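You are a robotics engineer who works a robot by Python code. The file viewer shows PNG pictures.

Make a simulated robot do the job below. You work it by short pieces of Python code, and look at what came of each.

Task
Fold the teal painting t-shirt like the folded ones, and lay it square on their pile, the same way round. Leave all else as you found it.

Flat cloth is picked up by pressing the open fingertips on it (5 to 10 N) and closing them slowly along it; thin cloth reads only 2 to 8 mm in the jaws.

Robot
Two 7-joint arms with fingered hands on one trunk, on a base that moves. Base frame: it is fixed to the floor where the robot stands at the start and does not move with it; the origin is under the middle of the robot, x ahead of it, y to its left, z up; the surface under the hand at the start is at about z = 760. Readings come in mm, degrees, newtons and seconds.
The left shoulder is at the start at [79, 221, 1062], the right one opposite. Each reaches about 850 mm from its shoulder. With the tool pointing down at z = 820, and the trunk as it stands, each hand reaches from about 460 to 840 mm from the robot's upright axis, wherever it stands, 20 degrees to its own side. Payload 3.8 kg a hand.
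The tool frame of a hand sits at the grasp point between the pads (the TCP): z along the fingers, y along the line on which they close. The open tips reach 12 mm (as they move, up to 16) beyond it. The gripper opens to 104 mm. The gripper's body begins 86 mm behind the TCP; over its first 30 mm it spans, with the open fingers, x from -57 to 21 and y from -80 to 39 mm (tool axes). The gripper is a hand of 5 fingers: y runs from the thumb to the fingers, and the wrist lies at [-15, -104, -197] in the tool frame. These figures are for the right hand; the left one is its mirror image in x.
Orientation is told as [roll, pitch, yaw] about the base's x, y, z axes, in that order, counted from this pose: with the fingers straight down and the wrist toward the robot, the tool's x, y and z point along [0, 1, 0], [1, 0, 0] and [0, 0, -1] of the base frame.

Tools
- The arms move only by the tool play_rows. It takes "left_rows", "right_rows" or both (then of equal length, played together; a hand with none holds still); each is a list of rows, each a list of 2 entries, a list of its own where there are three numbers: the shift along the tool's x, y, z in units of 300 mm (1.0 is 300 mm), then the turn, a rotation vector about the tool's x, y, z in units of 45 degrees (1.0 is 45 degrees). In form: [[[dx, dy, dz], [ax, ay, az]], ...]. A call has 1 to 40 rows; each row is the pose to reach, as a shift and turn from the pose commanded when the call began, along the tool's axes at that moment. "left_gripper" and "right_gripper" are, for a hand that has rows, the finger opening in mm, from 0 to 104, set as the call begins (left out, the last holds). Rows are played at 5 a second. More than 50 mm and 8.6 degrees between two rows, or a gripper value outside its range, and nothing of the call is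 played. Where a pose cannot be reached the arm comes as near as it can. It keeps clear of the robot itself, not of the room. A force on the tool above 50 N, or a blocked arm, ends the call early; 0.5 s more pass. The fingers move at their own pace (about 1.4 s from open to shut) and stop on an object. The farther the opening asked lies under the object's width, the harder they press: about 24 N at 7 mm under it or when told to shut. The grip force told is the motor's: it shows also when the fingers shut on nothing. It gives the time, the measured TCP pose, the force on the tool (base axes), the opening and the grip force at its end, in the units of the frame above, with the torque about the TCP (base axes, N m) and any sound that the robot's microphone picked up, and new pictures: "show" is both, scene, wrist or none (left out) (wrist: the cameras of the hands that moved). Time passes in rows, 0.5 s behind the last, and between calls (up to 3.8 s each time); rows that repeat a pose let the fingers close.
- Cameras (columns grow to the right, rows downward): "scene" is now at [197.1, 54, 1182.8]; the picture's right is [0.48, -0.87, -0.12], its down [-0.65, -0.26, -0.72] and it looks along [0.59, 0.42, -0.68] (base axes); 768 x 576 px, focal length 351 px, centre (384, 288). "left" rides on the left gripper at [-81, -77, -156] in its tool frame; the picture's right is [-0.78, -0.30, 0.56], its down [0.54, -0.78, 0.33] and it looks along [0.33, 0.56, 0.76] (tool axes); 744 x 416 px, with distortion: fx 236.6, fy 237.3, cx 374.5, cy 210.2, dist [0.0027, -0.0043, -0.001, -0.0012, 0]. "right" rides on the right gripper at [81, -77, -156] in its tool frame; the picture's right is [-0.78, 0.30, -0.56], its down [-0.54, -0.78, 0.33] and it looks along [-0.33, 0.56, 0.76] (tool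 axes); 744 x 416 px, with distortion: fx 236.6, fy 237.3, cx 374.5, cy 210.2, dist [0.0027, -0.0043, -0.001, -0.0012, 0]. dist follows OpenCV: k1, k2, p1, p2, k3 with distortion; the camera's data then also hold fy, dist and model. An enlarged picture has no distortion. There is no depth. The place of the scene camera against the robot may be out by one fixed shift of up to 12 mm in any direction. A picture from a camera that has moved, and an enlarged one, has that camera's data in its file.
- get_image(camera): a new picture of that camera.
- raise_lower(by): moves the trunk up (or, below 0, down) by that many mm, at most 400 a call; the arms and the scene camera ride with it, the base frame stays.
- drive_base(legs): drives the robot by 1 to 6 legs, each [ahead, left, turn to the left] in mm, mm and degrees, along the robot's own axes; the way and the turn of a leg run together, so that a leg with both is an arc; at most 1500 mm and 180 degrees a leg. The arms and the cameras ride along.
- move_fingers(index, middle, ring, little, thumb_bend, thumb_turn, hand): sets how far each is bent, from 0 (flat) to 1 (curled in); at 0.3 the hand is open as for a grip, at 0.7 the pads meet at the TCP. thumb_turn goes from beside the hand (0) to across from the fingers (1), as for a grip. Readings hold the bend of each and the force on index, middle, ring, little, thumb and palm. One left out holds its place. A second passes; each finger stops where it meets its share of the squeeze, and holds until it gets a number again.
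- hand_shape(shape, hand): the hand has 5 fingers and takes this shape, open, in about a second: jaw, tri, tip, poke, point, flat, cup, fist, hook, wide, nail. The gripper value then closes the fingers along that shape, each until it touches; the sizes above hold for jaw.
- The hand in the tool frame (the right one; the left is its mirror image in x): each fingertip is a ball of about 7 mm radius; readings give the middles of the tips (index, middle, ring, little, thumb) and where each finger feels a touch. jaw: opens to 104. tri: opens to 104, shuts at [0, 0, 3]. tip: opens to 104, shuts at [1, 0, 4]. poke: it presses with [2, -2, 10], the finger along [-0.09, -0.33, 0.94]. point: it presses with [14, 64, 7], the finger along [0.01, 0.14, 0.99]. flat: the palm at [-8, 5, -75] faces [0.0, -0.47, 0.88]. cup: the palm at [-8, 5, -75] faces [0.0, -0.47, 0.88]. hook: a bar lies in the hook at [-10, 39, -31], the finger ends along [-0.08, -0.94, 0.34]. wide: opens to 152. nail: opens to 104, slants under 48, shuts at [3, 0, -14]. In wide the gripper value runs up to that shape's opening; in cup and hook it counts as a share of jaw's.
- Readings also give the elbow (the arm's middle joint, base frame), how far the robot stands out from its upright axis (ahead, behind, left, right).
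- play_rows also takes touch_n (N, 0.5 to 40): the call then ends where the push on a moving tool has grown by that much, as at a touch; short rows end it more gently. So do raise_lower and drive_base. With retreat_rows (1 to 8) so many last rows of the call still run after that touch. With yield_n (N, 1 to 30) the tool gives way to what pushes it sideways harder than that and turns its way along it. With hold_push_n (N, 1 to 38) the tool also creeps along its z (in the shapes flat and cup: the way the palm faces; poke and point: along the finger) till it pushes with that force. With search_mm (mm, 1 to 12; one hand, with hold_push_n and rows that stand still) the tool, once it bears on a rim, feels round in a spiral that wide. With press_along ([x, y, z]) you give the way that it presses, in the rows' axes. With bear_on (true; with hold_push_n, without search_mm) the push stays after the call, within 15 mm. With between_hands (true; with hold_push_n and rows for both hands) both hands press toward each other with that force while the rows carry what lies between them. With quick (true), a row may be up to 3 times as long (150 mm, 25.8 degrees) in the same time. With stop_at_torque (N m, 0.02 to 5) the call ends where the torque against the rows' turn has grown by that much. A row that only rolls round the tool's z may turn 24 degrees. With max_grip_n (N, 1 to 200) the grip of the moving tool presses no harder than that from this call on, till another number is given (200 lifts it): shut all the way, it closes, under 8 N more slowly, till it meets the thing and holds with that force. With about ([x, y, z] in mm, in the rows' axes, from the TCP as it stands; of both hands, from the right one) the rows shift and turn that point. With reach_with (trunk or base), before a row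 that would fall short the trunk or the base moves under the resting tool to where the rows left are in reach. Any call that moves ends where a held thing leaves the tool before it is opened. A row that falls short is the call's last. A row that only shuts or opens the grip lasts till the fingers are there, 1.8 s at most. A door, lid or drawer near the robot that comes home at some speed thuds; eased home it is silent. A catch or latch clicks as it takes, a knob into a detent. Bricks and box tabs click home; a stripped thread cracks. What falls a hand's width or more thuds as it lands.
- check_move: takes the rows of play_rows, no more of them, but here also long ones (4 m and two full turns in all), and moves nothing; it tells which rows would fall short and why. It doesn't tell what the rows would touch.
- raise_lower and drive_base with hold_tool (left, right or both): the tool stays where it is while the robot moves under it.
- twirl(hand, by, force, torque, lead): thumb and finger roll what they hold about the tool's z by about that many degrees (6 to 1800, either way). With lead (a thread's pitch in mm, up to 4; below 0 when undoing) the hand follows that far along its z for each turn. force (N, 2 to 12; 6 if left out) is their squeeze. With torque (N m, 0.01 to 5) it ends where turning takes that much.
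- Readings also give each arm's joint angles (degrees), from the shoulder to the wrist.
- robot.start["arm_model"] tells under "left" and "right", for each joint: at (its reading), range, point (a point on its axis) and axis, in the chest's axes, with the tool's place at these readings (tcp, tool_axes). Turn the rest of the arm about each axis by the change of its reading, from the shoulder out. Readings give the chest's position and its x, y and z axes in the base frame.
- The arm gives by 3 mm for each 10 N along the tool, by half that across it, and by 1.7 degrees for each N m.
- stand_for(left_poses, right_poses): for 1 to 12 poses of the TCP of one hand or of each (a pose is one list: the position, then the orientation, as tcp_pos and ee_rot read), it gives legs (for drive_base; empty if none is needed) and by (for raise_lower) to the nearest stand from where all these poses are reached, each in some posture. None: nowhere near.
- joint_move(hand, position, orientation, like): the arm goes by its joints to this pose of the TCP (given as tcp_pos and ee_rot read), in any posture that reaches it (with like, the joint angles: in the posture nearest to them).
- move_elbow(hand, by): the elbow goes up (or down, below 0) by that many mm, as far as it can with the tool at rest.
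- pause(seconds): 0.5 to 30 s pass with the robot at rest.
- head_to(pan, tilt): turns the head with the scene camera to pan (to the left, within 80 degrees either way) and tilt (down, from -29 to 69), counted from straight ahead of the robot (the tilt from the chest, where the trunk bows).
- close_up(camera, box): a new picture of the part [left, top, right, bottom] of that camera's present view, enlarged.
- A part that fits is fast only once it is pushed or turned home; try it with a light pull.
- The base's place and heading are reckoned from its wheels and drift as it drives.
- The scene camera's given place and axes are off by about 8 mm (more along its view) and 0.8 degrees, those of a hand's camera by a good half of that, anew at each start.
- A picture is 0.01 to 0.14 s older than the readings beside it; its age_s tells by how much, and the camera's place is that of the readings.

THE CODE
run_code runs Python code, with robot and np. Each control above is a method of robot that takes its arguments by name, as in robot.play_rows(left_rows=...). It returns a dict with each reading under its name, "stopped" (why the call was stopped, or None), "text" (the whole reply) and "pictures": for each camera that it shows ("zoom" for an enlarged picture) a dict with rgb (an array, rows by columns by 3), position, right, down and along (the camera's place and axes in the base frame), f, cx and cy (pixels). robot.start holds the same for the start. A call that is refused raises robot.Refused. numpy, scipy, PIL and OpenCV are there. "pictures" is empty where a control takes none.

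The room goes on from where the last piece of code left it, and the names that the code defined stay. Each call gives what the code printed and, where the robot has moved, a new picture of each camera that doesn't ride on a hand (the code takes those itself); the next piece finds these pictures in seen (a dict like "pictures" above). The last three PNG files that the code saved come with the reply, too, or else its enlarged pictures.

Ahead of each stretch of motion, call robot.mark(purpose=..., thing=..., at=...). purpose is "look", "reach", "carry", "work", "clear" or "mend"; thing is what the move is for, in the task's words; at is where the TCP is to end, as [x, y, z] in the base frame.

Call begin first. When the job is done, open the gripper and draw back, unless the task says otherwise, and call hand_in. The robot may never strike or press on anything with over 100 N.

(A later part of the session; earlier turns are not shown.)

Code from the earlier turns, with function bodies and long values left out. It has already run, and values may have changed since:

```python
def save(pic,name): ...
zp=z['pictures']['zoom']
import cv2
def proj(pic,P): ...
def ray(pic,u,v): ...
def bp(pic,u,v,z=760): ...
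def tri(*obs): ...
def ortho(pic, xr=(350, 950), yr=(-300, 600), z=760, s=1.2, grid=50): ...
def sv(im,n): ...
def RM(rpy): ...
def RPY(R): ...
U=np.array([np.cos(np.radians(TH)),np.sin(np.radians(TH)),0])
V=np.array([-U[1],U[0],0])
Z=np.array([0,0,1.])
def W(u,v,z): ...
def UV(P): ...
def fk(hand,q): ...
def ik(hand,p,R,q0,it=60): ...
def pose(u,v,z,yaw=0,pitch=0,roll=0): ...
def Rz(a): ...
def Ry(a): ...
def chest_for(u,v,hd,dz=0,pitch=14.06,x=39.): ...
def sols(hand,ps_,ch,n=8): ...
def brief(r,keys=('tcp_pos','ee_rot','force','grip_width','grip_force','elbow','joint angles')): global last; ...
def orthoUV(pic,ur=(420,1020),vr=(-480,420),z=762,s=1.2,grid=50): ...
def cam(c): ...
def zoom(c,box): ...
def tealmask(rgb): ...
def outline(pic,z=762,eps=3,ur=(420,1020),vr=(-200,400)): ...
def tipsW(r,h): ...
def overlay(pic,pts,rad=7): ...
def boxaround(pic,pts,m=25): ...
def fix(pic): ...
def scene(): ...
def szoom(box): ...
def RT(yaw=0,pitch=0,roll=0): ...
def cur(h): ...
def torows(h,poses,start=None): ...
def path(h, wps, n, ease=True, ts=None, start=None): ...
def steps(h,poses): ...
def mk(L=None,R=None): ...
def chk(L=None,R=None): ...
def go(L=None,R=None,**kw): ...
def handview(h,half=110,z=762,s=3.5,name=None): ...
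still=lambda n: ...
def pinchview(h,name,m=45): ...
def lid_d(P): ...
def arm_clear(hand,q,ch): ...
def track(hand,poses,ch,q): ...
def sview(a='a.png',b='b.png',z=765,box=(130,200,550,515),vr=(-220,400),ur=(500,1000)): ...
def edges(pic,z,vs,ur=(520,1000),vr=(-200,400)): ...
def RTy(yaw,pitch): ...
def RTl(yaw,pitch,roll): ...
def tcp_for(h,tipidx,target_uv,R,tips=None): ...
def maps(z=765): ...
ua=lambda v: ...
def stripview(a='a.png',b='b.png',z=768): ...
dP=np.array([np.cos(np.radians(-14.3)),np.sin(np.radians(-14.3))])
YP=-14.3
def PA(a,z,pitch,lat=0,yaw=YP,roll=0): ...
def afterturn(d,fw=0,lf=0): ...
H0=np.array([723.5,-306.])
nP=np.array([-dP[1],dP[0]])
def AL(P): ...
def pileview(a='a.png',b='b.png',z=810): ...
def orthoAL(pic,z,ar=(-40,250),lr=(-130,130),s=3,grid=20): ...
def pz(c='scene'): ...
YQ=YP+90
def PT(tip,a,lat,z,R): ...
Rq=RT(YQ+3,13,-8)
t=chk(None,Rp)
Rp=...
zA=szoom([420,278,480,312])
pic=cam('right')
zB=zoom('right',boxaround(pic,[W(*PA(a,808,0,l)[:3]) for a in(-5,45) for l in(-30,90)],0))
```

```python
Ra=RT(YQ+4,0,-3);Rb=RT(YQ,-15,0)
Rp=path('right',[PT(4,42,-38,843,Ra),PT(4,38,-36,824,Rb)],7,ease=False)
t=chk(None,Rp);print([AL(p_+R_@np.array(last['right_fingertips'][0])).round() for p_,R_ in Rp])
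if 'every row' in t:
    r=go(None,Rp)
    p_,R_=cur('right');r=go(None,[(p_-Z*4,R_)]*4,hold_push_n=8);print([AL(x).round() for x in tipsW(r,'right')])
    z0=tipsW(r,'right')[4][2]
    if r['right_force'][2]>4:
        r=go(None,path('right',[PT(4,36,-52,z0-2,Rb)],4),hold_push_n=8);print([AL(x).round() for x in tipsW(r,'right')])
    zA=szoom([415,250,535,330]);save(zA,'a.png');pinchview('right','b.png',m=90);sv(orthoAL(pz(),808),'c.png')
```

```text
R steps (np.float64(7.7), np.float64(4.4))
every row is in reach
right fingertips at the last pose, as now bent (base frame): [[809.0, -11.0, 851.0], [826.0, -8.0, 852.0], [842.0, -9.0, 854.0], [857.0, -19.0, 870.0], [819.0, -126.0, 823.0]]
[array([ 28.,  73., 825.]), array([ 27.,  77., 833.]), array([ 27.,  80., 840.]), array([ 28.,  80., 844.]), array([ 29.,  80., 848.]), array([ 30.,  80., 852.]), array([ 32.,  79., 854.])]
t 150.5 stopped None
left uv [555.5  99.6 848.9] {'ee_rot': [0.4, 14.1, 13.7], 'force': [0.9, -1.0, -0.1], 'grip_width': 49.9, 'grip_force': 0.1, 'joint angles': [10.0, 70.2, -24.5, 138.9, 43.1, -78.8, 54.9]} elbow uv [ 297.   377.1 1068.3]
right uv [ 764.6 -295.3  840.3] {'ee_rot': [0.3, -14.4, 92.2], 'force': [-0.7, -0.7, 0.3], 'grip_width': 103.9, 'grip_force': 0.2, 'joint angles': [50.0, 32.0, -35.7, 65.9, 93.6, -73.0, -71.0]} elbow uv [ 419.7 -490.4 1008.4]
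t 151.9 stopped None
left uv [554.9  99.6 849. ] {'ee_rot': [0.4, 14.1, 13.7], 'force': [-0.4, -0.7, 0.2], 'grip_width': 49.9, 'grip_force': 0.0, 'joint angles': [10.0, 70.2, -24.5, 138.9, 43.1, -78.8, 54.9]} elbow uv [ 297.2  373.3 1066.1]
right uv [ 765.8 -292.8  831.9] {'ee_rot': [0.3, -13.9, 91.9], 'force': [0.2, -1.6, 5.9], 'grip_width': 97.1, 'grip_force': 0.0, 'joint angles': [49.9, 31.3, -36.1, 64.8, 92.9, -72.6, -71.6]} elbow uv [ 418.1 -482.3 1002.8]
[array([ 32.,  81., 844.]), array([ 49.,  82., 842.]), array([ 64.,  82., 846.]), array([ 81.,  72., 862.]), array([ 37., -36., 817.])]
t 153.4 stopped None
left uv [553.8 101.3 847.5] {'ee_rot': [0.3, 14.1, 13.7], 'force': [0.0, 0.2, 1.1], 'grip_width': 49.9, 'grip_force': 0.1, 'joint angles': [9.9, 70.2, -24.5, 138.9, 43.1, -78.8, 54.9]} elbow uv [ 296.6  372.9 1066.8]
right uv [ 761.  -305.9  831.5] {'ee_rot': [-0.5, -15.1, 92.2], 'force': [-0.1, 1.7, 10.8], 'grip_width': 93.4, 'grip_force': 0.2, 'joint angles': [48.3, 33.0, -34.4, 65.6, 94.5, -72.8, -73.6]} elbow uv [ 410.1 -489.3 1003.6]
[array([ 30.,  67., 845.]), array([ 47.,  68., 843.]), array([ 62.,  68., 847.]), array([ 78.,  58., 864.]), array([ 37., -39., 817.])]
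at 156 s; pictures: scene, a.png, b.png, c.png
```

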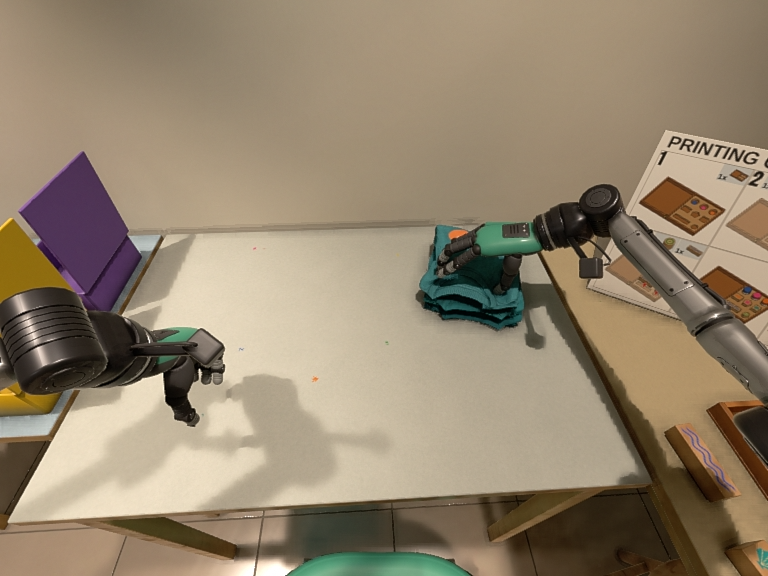

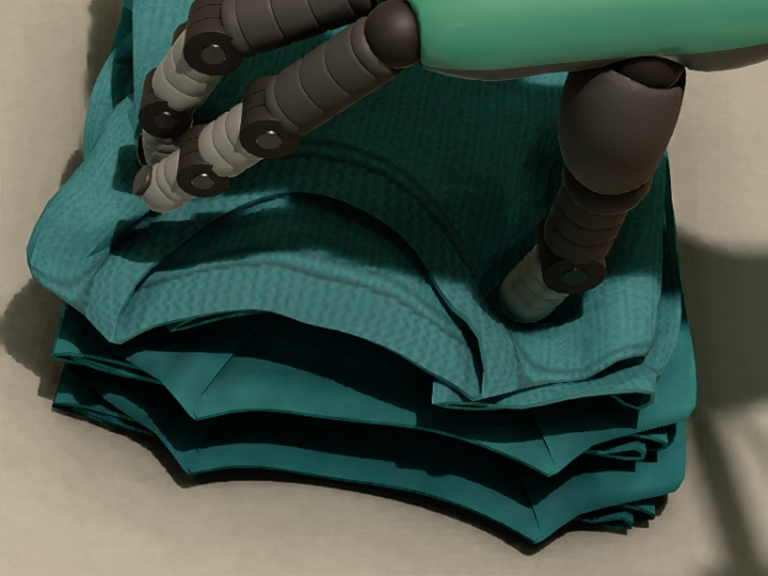

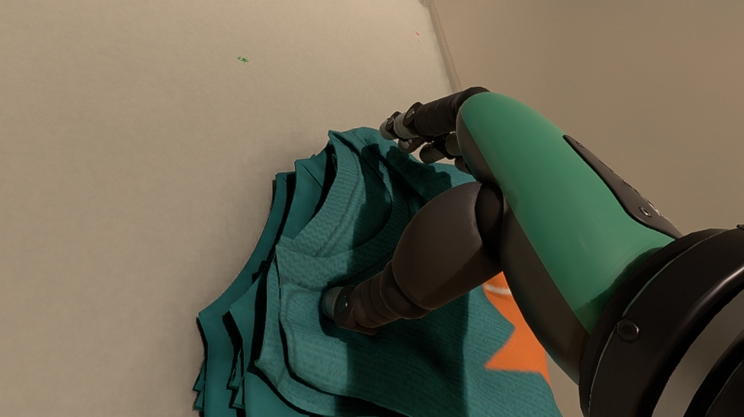

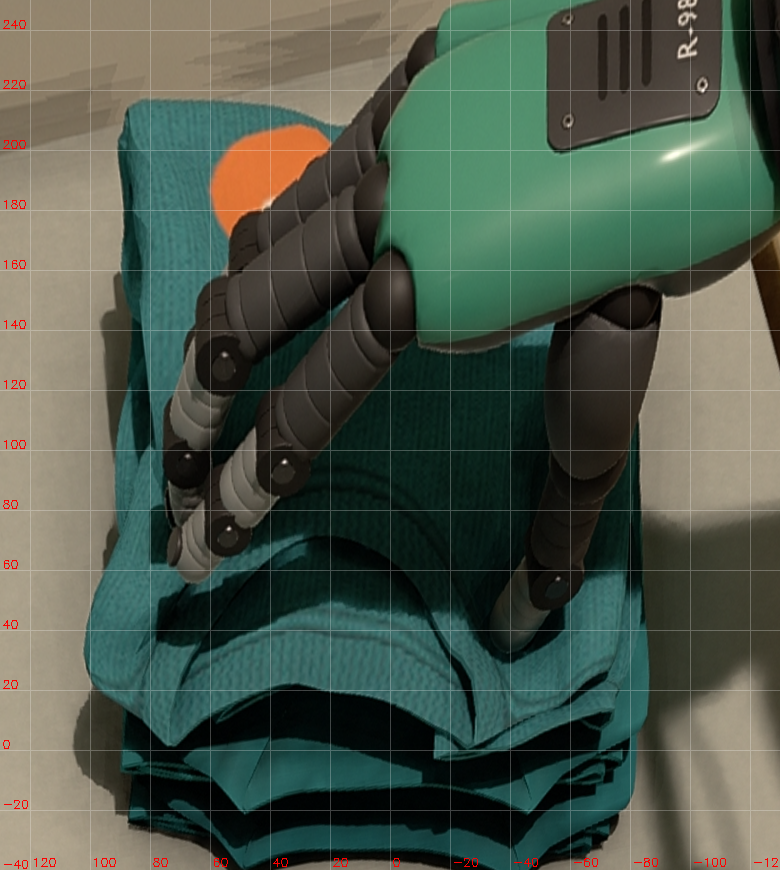

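```python
p_,R_=cur('right');nW=nP[0]*U+nP[1]*V;dW=dP[0]*U+dP[1]*V
Rp=[(p_+Z*1.5-nW*d,R_) for d in(0,0,2,4,6,6)]
r=go(None,Rp,hold_push_n=3.5,right_gripper=104);print([AL(x).round() for x in tipsW(r,'right')])
zA=szoom([415,250,535,330]);save(zA,'a.png');pinchview('right','b.png',m=90);sv(orthoAL(pz(),808),'c.png')
```

```text
t 159.1 stopped None
left uv [554.2 101.2 847.6] {'ee_rot': [0.3, 14.1, 13.7], 'force': [-1.2, 0.4, -0.2], 'grip_width': 49.9, 'grip_force': 0.0, 'joint angles': [10.0, 70.2, -24.5, 138.9, 43.1, -78.8, 54.9]} elbow uv [ 294.1  373.6 1068.1]
right uv [ 760.9 -313.   832.3] {'ee_rot': [-0.3, -15.4, 92.1], 'force': [0.5, 3.0, 5.5], 'grip_width': 91.7, 'grip_force': 0.1, 'joint angles': [47.9, 33.6, -33.7, 65.6, 95.2, -73.4, -74.3]} elbow uv [ 410.2 -493.4 1003.9]
[array([ 32.,  60., 846.]), array([ 49.,  61., 844.]), array([ 64.,  61., 848.]), array([ 81.,  51., 865.]), array([ 36., -46., 817.])]
at 161 s; pictures: scene, a.png, b.png, c.png
```

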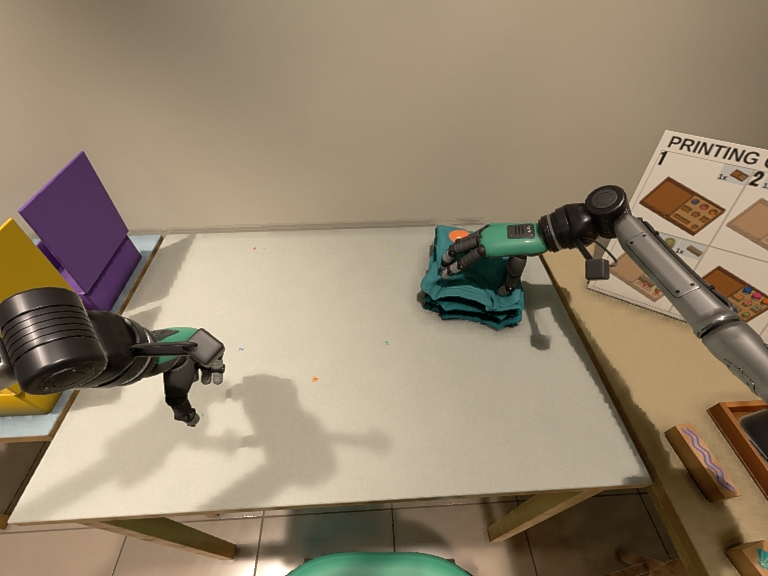

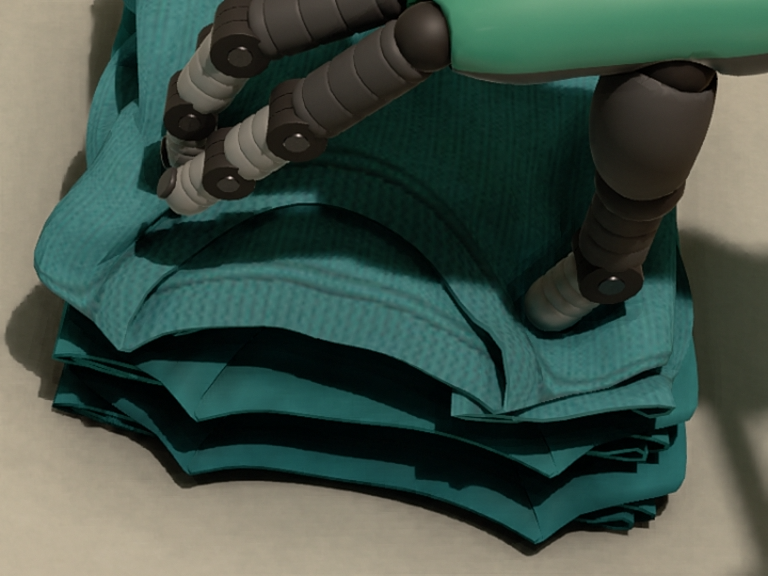

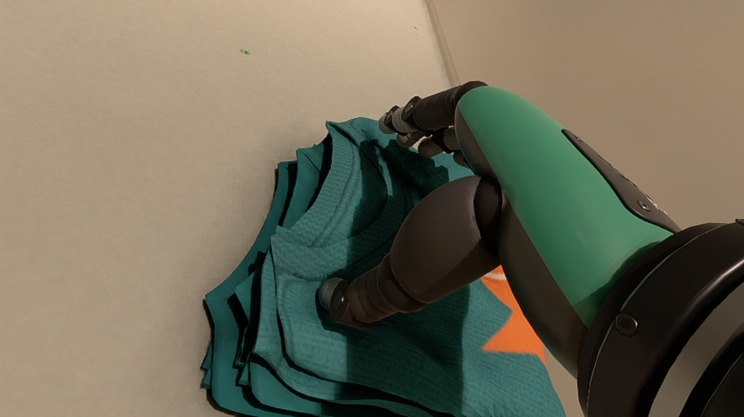

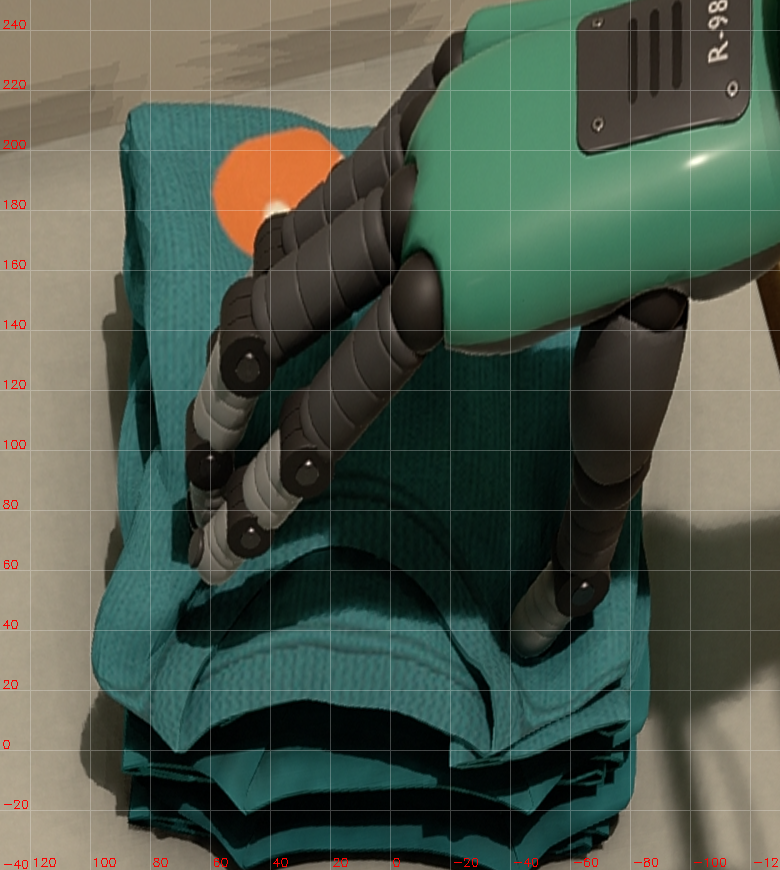

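```python
p_,R_=cur('right')
Rp=[(p_-Z*0.8-nW*d+dW*d*0.1,R_) for d in(3,6,9,11,11)]
r=go(None,Rp,hold_push_n=4);print([AL(x).round() for x in tipsW(r,'right')])
robot.mark(purpose='clear',thing='folded teal t-shirt on the pile',at=list(W(*PA(40,925,0,-125)[:3])))
c=AL(last['right_tcp_pos'])
Rp=path('right',[PA(c[0],c[2]+25,-13,c[1],yaw=YQ),PA(40,900,-5,-50,yaw=YP+62),PA(45,925,0,-122,yaw=YP+15)],13,ease=False,ts=[0,0.16,0.5,1])
t=chk(None,Rp)
if 'every row' in t:
    r=go(None,Rp)
    zA=pz();zB=pz('right');save(zA,'a.png');save(zB,'b.png');sv(np.hstack([orthoAL(zA,818,s=2.4),orthoAL(zB,818,s=2.4)]),'c.png')
```

```text
t 164.6 stopped None
left uv [554.1 101.3 847.5] {'ee_rot': [0.3, 14.1, 13.7], 'force': [-0.4, -0.6, 0.0], 'grip_width': 49.9, 'grip_force': 0.1, 'joint angles': [10.0, 70.2, -24.5, 138.9, 43.1, -78.8, 54.9]} elbow uv [ 297.7  373.6 1068.2]
right uv [ 757.7 -324.   833.2] {'ee_rot': [-0.2, -15.4, 92.1], 'force': [-0.1, 3.2, 6.3], 'grip_width': 92.2, 'grip_force': 0.0, 'joint angles': [47.6, 34.5, -33.1, 65.4, 95.8, -74.2, -75.1]} elbow uv [ 406.7 -496.9 1001.3]
[array([ 31.,  48., 847.]), array([ 48.,  49., 845.]), array([ 64.,  49., 849.]), array([ 80.,  40., 866.]), array([ 35., -56., 817.])]
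R steps (np.float64(15.3), np.float64(8.4))
every row is in reach
right fingertips at the last pose, as now bent (base frame): [[884.0, -192.0, 917.0], [889.0, -208.0, 916.0], [894.0, -223.0, 919.0], [895.0, -240.0, 937.0], [781.0, -226.0, 917.0]]
t 167.9 stopped None
left uv [554.9  99.6 848.4] {'ee_rot': [0.4, 14.1, 13.7], 'force': [-0.1, -0.1, -0.2], 'grip_width': 49.9, 'grip_force': 0.0, 'joint angles': [10.0, 70.3, -24.3, 139.0, 43.2, -78.9, 54.9]} elbow uv [ 297.7  373.6 1068.2]
right uv [ 736.6 -439.2  920. ] {'ee_rot': [0.3, -0.1, 16.8], 'force': [0.5, -0.4, 0.2], 'grip_width': 102.0, 'grip_force': 0.2, 'joint angles': [40.7, 58.1, -31.0, 105.7, 49.8, -70.4, 28.2]} elbow uv [ 333.9 -581.1 1053.4]
at 168 s; pictures: scene, a.png, b.png, c.png
```

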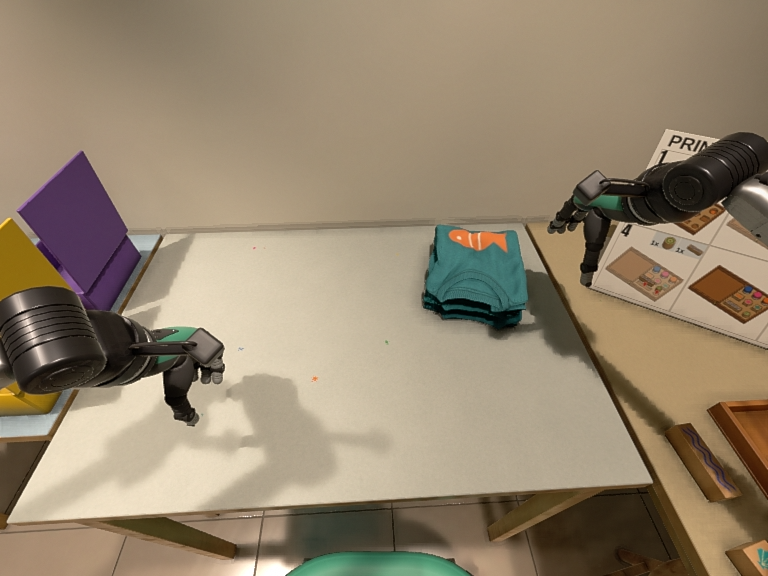

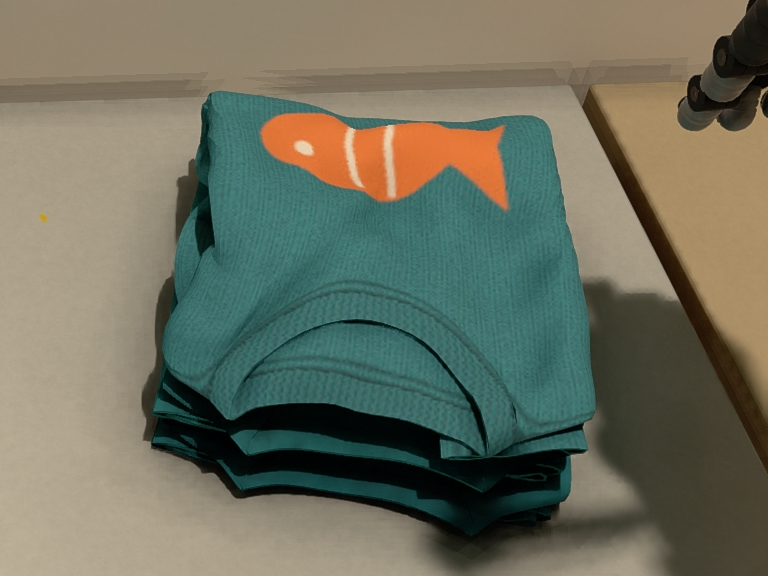

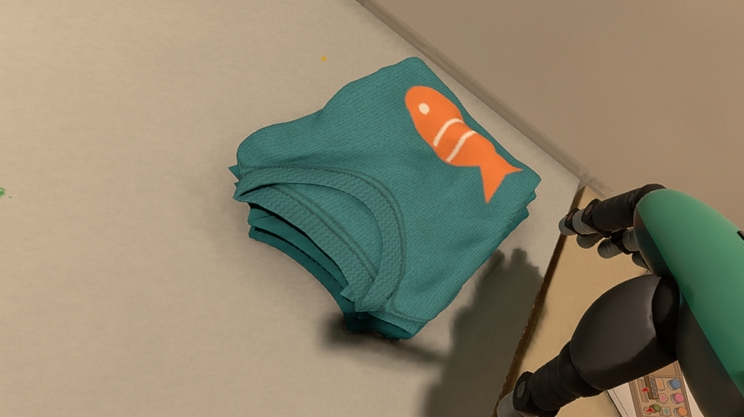

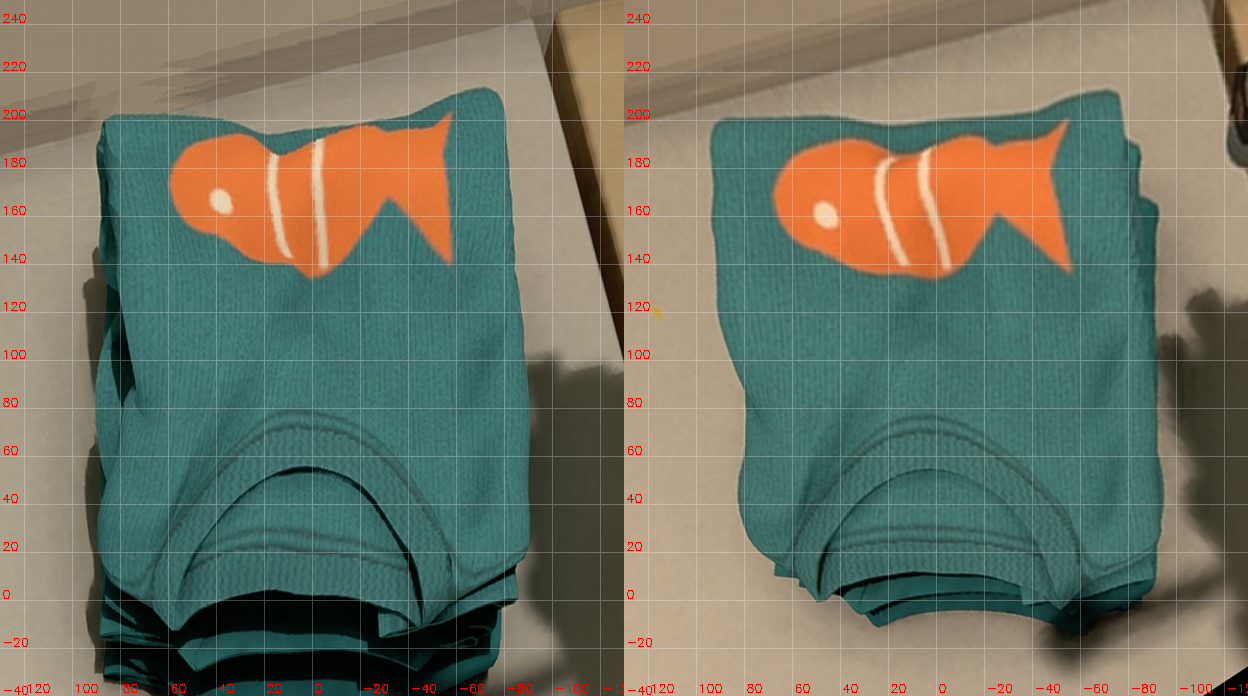

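```python
M={'L neck tip':((229,418),(236,201)),'R neck tip':((487,456),(355,312)),'R shoulder':((595,414),(424,322)),'hem R':((586,450),(412,337)),'hem R flap':((441,457),(341,291)),'eye':((304,148),(424,108)),'tail near':((508,210),(487,203)),'tail far':((503,126),(522,169)),'stripe2 near':((391,197),(448,162)),'stripe1 near':((362,187),(434,146)),'stripe2 far':((390,126),(473,132)),'tail notch':((452,165),(480,167)),'fold L':((208,94),(414,58)),'fold R':((547,119),(540,177)),'front band':((355,285),(372,180))}
for k,(a,b) in M.items():
    P,e=tri((zA,*a),(zB,*b));print(k,AL(P),np.round(e,1))
z1=szoom([415,262,535,335]);save(z1,'a.png')
z2=szoom([410,218,480,312]);save(z2,'b.png')
pic=cam('right');z3=zoom('right',boxaround(pic,[W(*PA(a,z,0,l)[:3]) for a in(-10,220) for l in(-95,-40) for z in (770,830)],0));save(z3,'c.png')
```

```text
L neck tip [  3.2  56.2 799.6] [0.9 0.9]
R neck tip [ -1.7 -49.8 807. ] [1.2 1.2]
R shoulder [ 20.3 -89.6 818.7] [0. 0.]
hem R [ 10.7 -90.5 806. ] [1.4 1.4]
hem R flap [  4.  -32.6 795.9] [0.2 0.2]
eye [147.9  39.4 833.3] [0.4 0.4]
tail near [131.9 -56.1 825.3] [0.2 0.2]
tail far [191.  -54.5 827.4] [0.4 0.4]
stripe2 near [138.8  -4.8 817.2] [0.7 0.7]
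stripe1 near [132.8  10.4 826.5] [0.2 0.2]
stripe2 far [170.4   0.1 834.5] [0.1 0.1]
tail notch [147.4 -28.8 834.6] [0.1 0.1]
fold L [188.   87.9 825.7] [0.4 0.4]
fold R [195.6 -73.5 832.6] [1.6 1.6]
front band [ 67.7  11.8 827.4] [0.9 0.9]
at 168 s; pictures: a.png, b.png, c.png
```

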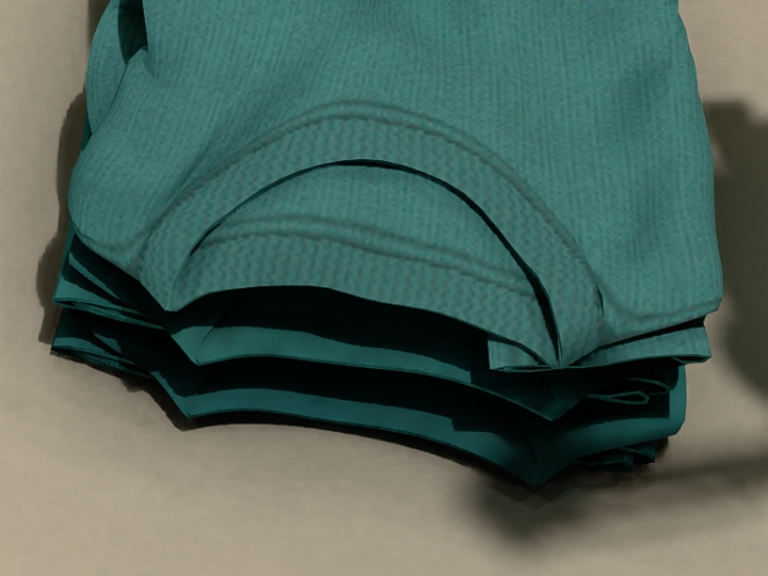

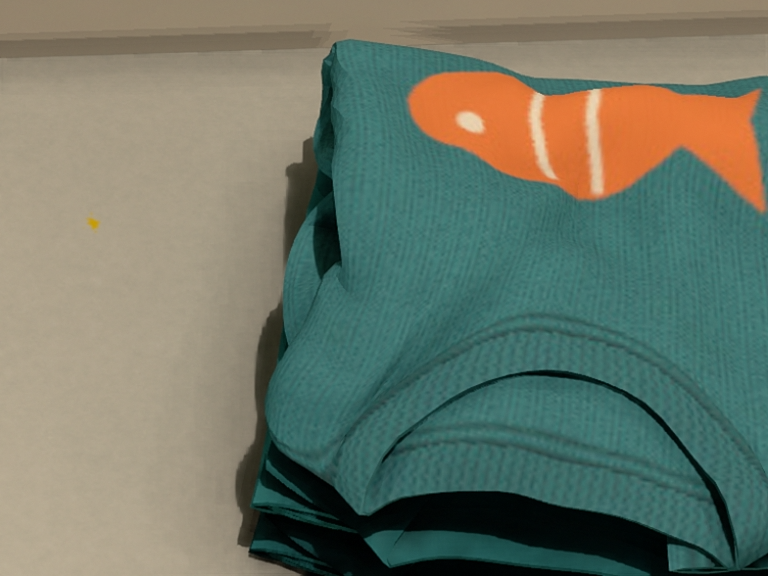

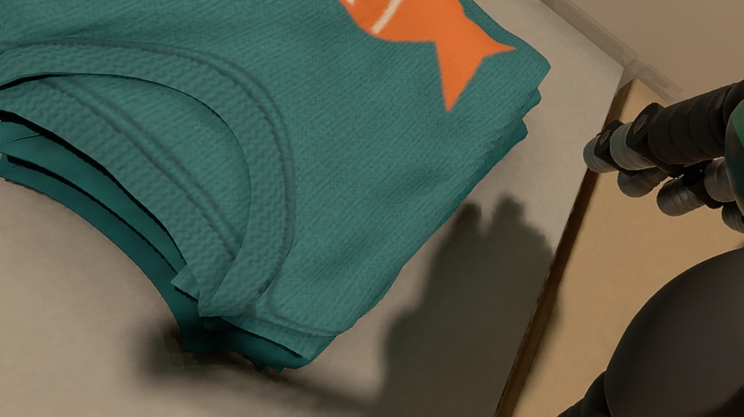

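```python
pic=cam('right');zR=zoom('right',boxaround(pic,[W(*PA(a,820,0,l)[:3]) for a in(-10,215) for l in(-95,95)],0));zS=szoom([415,220,535,325])
def oraw(pic,z,s=2):
    jj,ii=np.meshgrid(np.arange(200*s),np.arange(230*s));q=H0+(215-ii/s)[...,None]*dP+(100-jj/s)[...,None]*nP
    uv=proj(pic,q[...,:1]*U+q[...,1:]*V+z*Z).astype(np.float32)
    g=cv2.remap(np.ascontiguousarray(pic['rgb']),uv[...,0]-.5,uv[...,1]-.5,cv2.INTER_CUBIC).astype(np.float32).mean(2)
    g=cv2.GaussianBlur(g,(0,0),1.2)-cv2.GaussianBlur(g,(0,0),6);return g/np.sqrt(cv2.GaussianBlur(g*g,(0,0),6)+0.3)
zsx=np.arange(795,865,1.0);sco=np.array([cv2.GaussianBlur(oraw(zS,z)*oraw(zR,z),(0,0),12) for z in zsx])
hm=zsx[sco.argmax(0)];cf=sco.max(0)
for a in range(190,0,-20): print(a,[int(hm[(215-a)*2,(100-l)*2]) if cf[(215-a)*2,(100-l)*2]>0.3 else None for l in range(80,-81,-20)])
for k,a in {'pile bottom L':(52,347),'pile bottom neck L':(190,418)}.items(): print(k,AL(bp(z1,*a,762 if 'neck' not in k else 772)))
print('start',AL(bp(fix(zp),116,395,762)),AL(bp(fix(zp),227,433,772)))
save(scene(),'a.png')
```

```text
190 [824, 823, 821, 848, None, None, None, None, 826]
170 [None, 831, 859, None, 833, None, 835, 835, None]
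150 [827, 833, 833, 830, 826, 821, 832, 833, None]
130 [None, None, 834, 828, 819, 825, 824, 825, None]
110 [None, 838, 835, 833, 820, 820, 820, 820, 806]
90 [817, 836, 834, 827, 823, 822, None, 816, 824]
70 [None, None, 828, 823, 821, 822, None, 817, None]
50 [None, 816, 817, 819, 820, 819, 817, 815, 819]
30 [None, 808, 814, 816, 812, 810, 813, 813, 818]
10 [None, None, 805, 806, 803, 803, 813, 810, 806]
pile bottom L [ 13.9  88.2 762. ]
pile bottom neck L [-12.   45.9 772. ]
start [  6.6  87.9 762. ] [-20.5  46.9 772. ]
at 168 s; pictures: a.png
```

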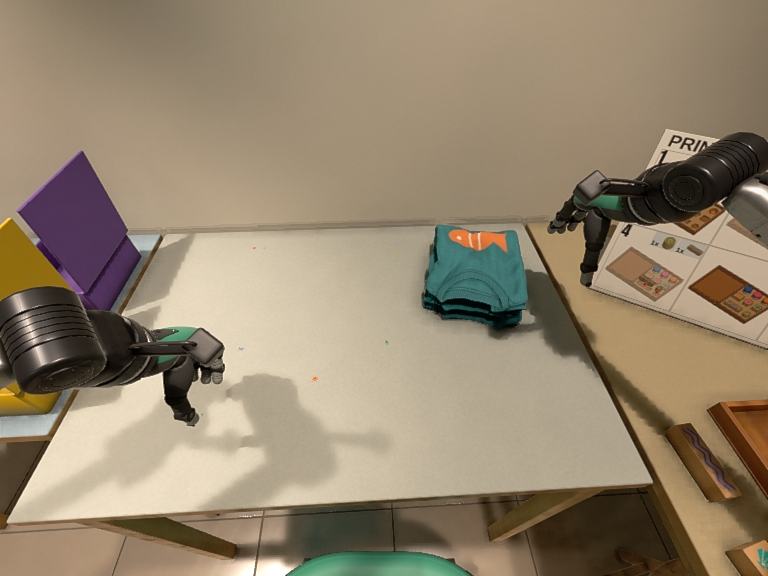

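```python
robot.mark(purpose='work',thing='folded teal t-shirt, smooth the left side to the fold',at=list(W(*PA(135,835,0,50)[:3])))
Rs=RT(YP,15,0)
Rp=path('right',[PT(1,165,-20,885,RT(YP+5,10,0)),PT(1,176,42,856,Rs),PT(1,177,45,826,Rs)],11,ts=[0,0.45,0.8,1])
t=chk(None,Rp+[PT(1,193,45,817,Rs)])
if 'every row' in t:
    r=go(None,Rp)
    p_,R_=cur('right');r=go(None,[(p_-Z*5,R_)]*5,hold_push_n=4);print([AL(x).round() for x in tipsW(r,'right')])
    if r['right_force'][2]>2:
        p_,R_=cur('right');r=go(None,[(p_-Z*1+dW*d,R_) for d in(3,7,11,14,15)],hold_push_n=4);print([AL(x).round() for x in tipsW(r,'right')])
    zA=pz();save(zA,'a.png');pinchview('right','b.png',m=90);sv(orthoAL(zA,818),'c.png')
```

```text
Traceback (most recent call last):
  File "code83", line 4, in <module>
    t=chk(None,Rp+[PT(1,193,45,817,Rs)])
  File "code10", line 34, in chk
    if R is not None: print('R steps',steps('right',R))
                                      ~~~~~^^^^^^^^^^^
  File "code10", line 26, in steps
    return round(max(np.linalg.norm(a[i+1][0]-a[i][0]) for i in range(len(poses))),1),round(max(np.degrees(Rot.from_matrix(a[i][1].T@a[i+1][1]).magnitude()) for i in range(len(poses))),1)
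                                                                                            ~~~^^^^^^^^^^^^^^^^^^^^^^^^^^^^^^^^^^^^^^^^^^^^^^^^^^^^^^^^^^^^^^^^^^^^^^^^^^^^^^^^^^^^^^^^^
  File "code10", line 26, in <genexpr>
    return round(max(np.linalg.norm(a[i+1][0]-a[i][0]) for i in range(len(poses))),1),round(max(np.degrees(Rot.from_matrix(a[i][1].T@a[i+1][1]).magnitude()) for i in range(len(poses))),1)
                                                                                                                           ~~~~~~~~~^~~~~~~~~~
ValueError: matmul: Input operand 1 does not have enough dimensions (has 0, gufunc core with signature (n?,k),(k,m?)->(n?,m?) requires 1)
at 168 s; pictures: none, as the robot has not moved
```

```python
e=PT(1,193,45,817,Rs)
t=chk(None,Rp+[(W(*e[:3]),Rs)])
if 'every row' in t:
    r=go(None,Rp)
    p_,R_=cur('right');r=go(None,[(p_-Z*5,R_)]*5,hold_push_n=4);print([AL(x).round() for x in tipsW(r,'right')])
    if r['right_force'][2]>2:
        p_,R_=cur('right');r=go(None,[(p_-Z*1+dW*d,R_) for d in(3,7,11,14,15)],hold_push_n=4);print([AL(x).round() for x in tipsW(r,'right')])
    zA=pz();save(zA,'a.png');pinchview('right','b.png',m=90);sv(orthoAL(zA,818),'c.png')
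```

```text
R steps (np.float64(28.7), np.float64(3.1))
every row is in reach
right fingertips at the last pose, as now bent (base frame): [[970.0, -22.0, 818.0], [970.0, -39.0, 817.0], [973.0, -55.0, 820.0], [975.0, -71.0, 840.0], [857.0, -32.0, 849.0]]
t 170.5 stopped None
left uv [555.1  99.7 848.3] {'ee_rot': [0.4, 14.1, 13.7], 'force': [-0.9, 0.5, -0.2], 'grip_width': 49.9, 'grip_force': 0.0, 'joint angles': [10.0, 70.3, -24.3, 139.0, 43.2, -78.9, 54.9]} elbow uv [ 297.7  373.6 1068.2]
right uv [ 853.4 -279.4  846.5] {'ee_rot': [0.2, 15.1, 2.1], 'force': [-0.4, -0.5, 0.9], 'grip_width': 102.0, 'grip_force': 0.0, 'joint angles': [66.9, 12.2, -46.8, 51.5, 32.2, -78.5, 37.5]} elbow uv [ 491.6 -388.2 1050.2]
t 171.6 stopped None
left uv [554.9  99.8 848.3] {'ee_rot': [0.4, 14.1, 13.7], 'force': [0.1, -0.8, 0.7], 'grip_width': 49.9, 'grip_force': 0.1, 'joint angles': [10.0, 70.3, -24.4, 139.0, 43.2, -78.8, 54.9]} elbow uv [ 297.7  373.6 1068.2]
right uv [ 851.4 -279.   837.3] {'ee_rot': [0.1, 14.7, 2.1], 'force': [0.8, 0.3, 2.2], 'grip_width': 102.0, 'grip_force': 0.0, 'joint angles': [66.0, 12.2, -47.0, 51.4, 31.7, -77.4, 37.8]} elbow uv [ 488.8 -388.9 1048.2]
[array([174.,  64., 820.]), array([173.,  47., 818.]), array([175.,  32., 822.]), array([176.,  15., 841.]), array([ 60.,  57., 850.])]
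t 173.1 stopped None
left uv [553.8  99.9 848.1] {'ee_rot': [0.3, 14.1, 13.7], 'force': [-0.2, -0.6, 0.5], 'grip_width': 49.9, 'grip_force': 0.1, 'joint angles': [10.0, 70.3, -24.4, 139.0, 43.2, -78.8, 54.9]} elbow uv [ 297.7  373.6 1068.2]
right uv [ 865.7 -281.8  835.9] {'ee_rot': [0.3, 14.7, 2.2], 'force': [-2.5, 0.7, 4.2], 'grip_width': 103.4, 'grip_force': 0.1, 'joint angles': [68.9, 9.3, -46.8, 43.2, 31.9, -74.1, 35.0]} elbow uv [ 495.7 -374.9 1058.1]
[array([187.,  65., 819.]), array([187.,  47., 817.]), array([190.,  33., 820.]), array([191.,  16., 840.]), array([ 74.,  58., 849.])]
at 174 s; pictures: scene, a.png, b.png, c.png
```

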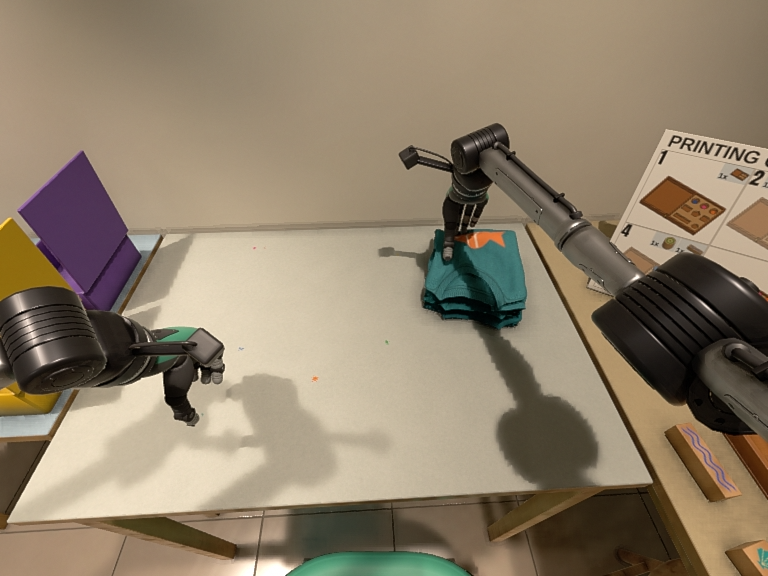

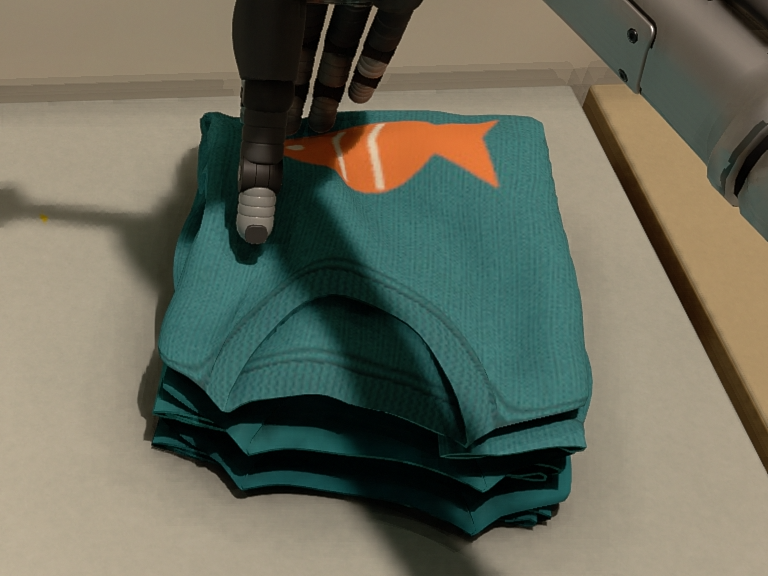

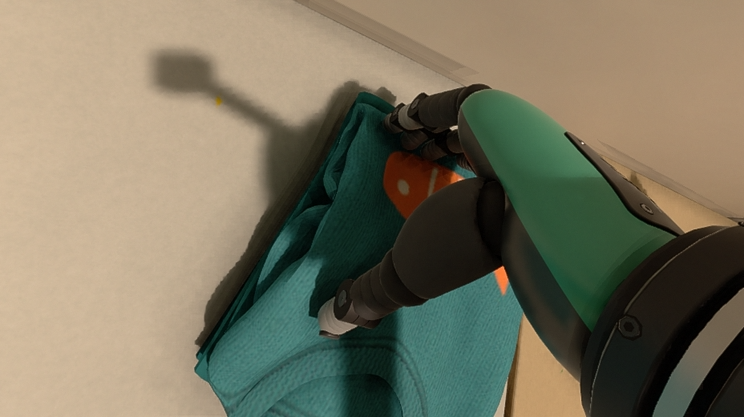

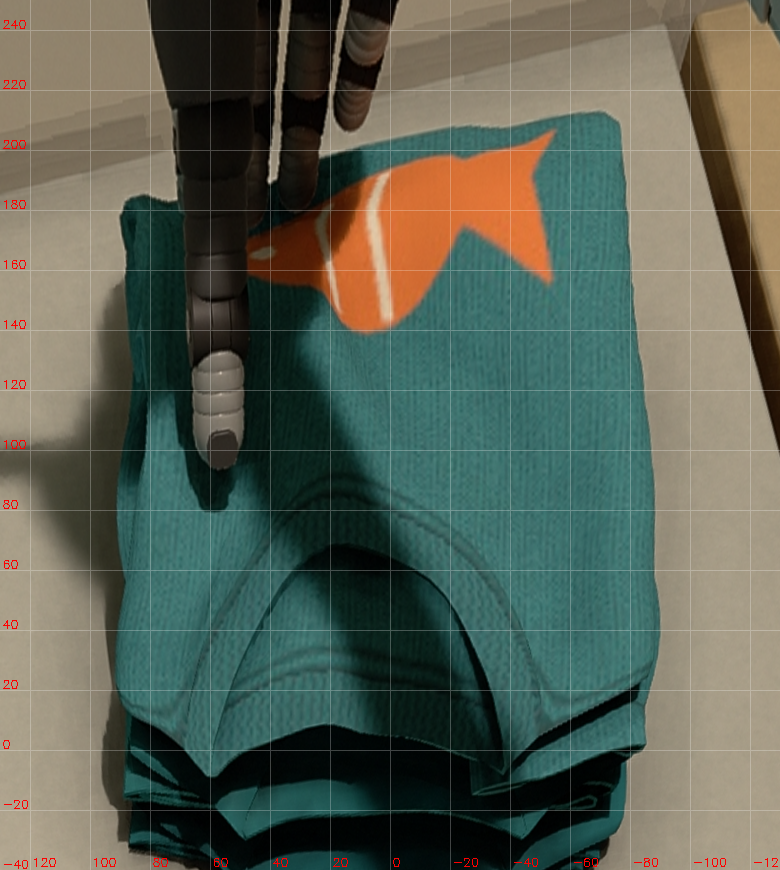

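```python
robot.mark(purpose='clear',thing='folded teal t-shirt on the pile',at=list(W(*PA(0,935,0,-115)[:3])))
c=AL(last['right_tcp_pos'])
Rp=path('right',[PA(c[0]-1,c[2]+32,13,c[1]),PA(85,915,6,-20,yaw=YP+7),PA(10,935,0,-115,yaw=YP+15)],12,ts=[0,0.2,0.58,1])
t=chk(None,Rp)
if 'every row' in t:
    r=go(None,Rp)
    zA=pz();zB=pz('right');save(zA,'a.png');save(zB,'b.png');sv(np.hstack([orthoAL(zA,818,s=2.4),orthoAL(zB,818,s=2.4)]),'c.png')
    pic=cam('right');zR=zoom('right',boxaround(pic,[W(*PA(a,820,0,l)[:3]) for a in(-10,215) for l in(-95,95)],0));zS=szoom([415,220,535,325])
    sco=np.array([cv2.GaussianBlur(oraw(zS,z)*oraw(zR,z),(0,0),12) for z in zsx]);hm=zsx[sco.argmax(0)];cf=sco.max(0)
    for a in range(190,0,-20): print(a,[int(hm[(215-a)*2,(100-l)*2]) if cf[(215-a)*2,(100-l)*2]>0.3 else None for l in range(80,-81,-20)])
```

```text
R steps (np.float64(34.6), np.float64(3.3))
every row is in reach
right fingertips at the last pose, as now bent (base frame): [[851.0, -184.0, 931.0], [855.0, -200.0, 929.0], [860.0, -216.0, 933.0], [861.0, -232.0, 952.0], [738.0, -224.0, 932.0]]
t 177.4 stopped None
left uv [554.1  99.7 848. ] {'ee_rot': [0.2, 14.1, 13.8], 'force': [0.9, 1.3, 1.3], 'grip_width': 49.9, 'grip_force': 0.0, 'joint angles': [10.0, 70.2, -24.4, 138.9, 43.1, -78.8, 54.9]} elbow uv [ 297.7  373.6 1068.2]
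right uv [ 703.5 -419.   934.2] {'ee_rot': [-0.1, 0.2, 17.1], 'force': [-0.9, 0.2, -0.6], 'grip_width': 102.9, 'grip_force': 0.0, 'joint angles': [36.6, 60.0, -27.2, 114.5, 49.0, -74.8, 32.6]} elbow uv [ 320.6 -587.9 1054.5]
190 [817, 815, 819, 821, 823, 826, 826, 861, 822]
170 [None, 825, 834, 825, 828, None, 835, 833, None]
150 [827, 827, 828, 823, 818, 826, 832, 833, None]
130 [None, None, 831, None, 816, 820, 825, None, None]
110 [None, 832, 831, 831, 819, 820, None, None, None]
90 [None, 827, 828, None, None, None, None, None, None]
70 [None, 815, 795, 830, 823, 823, None, None, 807]
50 [None, 808, 804, 826, 822, 820, 817, None, None]
30 [None, 805, None, 820, 814, 846, 814, None, None]
10 [None, 803, 810, 811, 806, 803, 848, 816, 809]
at 177 s; pictures: scene, a.png, b.png, c.png
```

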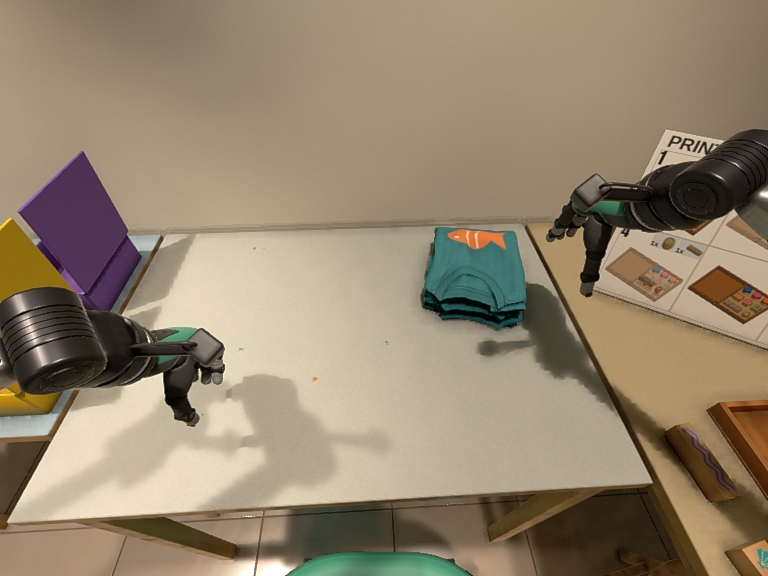

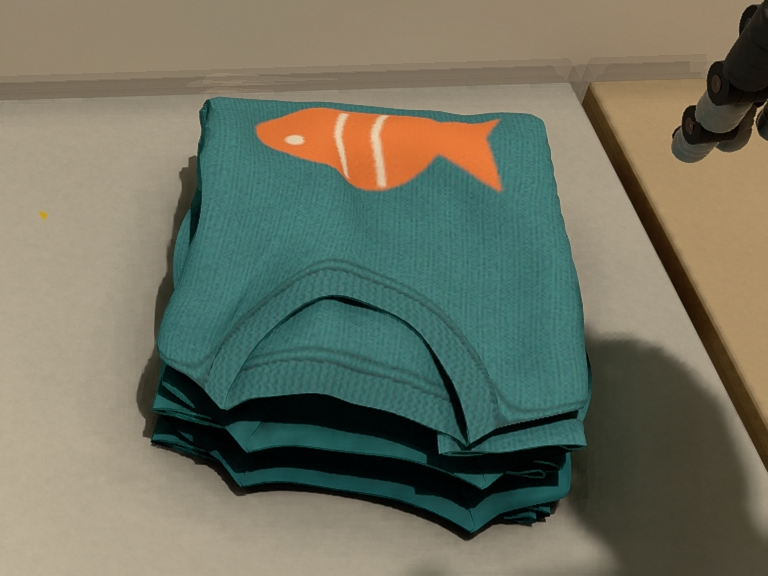

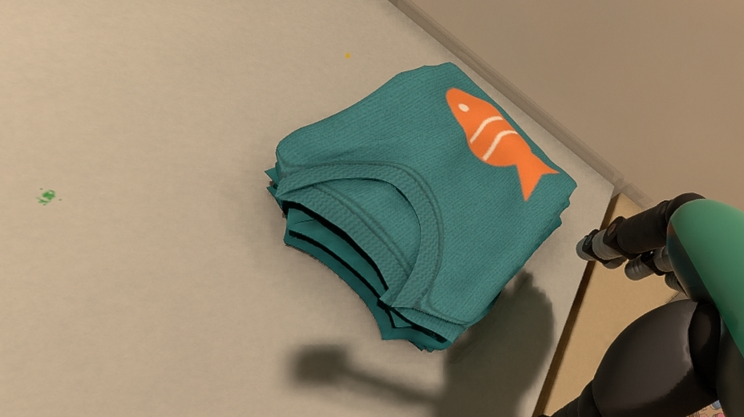

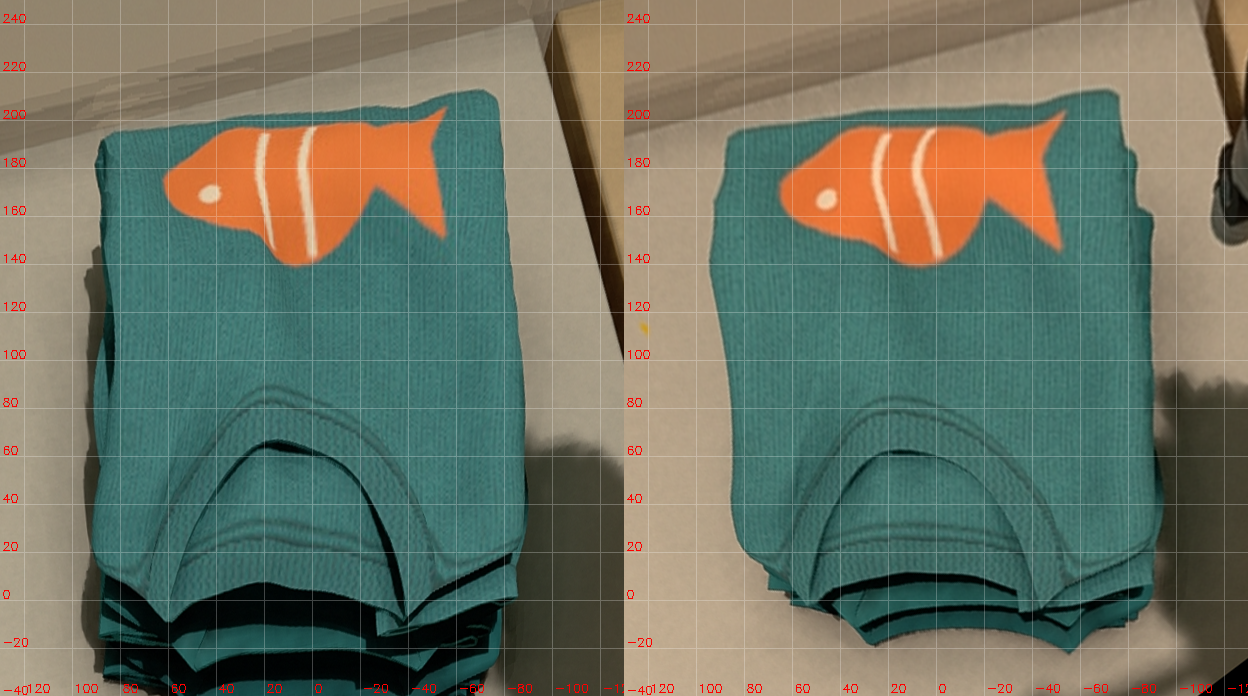

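```python
r = robot.get_image(camera="scene")
from PIL import Image
p = r["pictures"]["scene"]
Image.fromarray(np.asarray(p["rgb"]).astype(np.uint8)).resize((1536,1152), Image.LANCZOS).save("final_scene.png")
print(r["text"][:1500])
r2 = robot.get_image(camera="right")
Image.fromarray(np.asarray(r2["pictures"]["right"]["rgb"]).astype(np.uint8)).resize((1488,832), Image.LANCZOS).save("final_right.png")
```

```text
taken
at 177 s; pictures: final_scene.png, final_right.png
```

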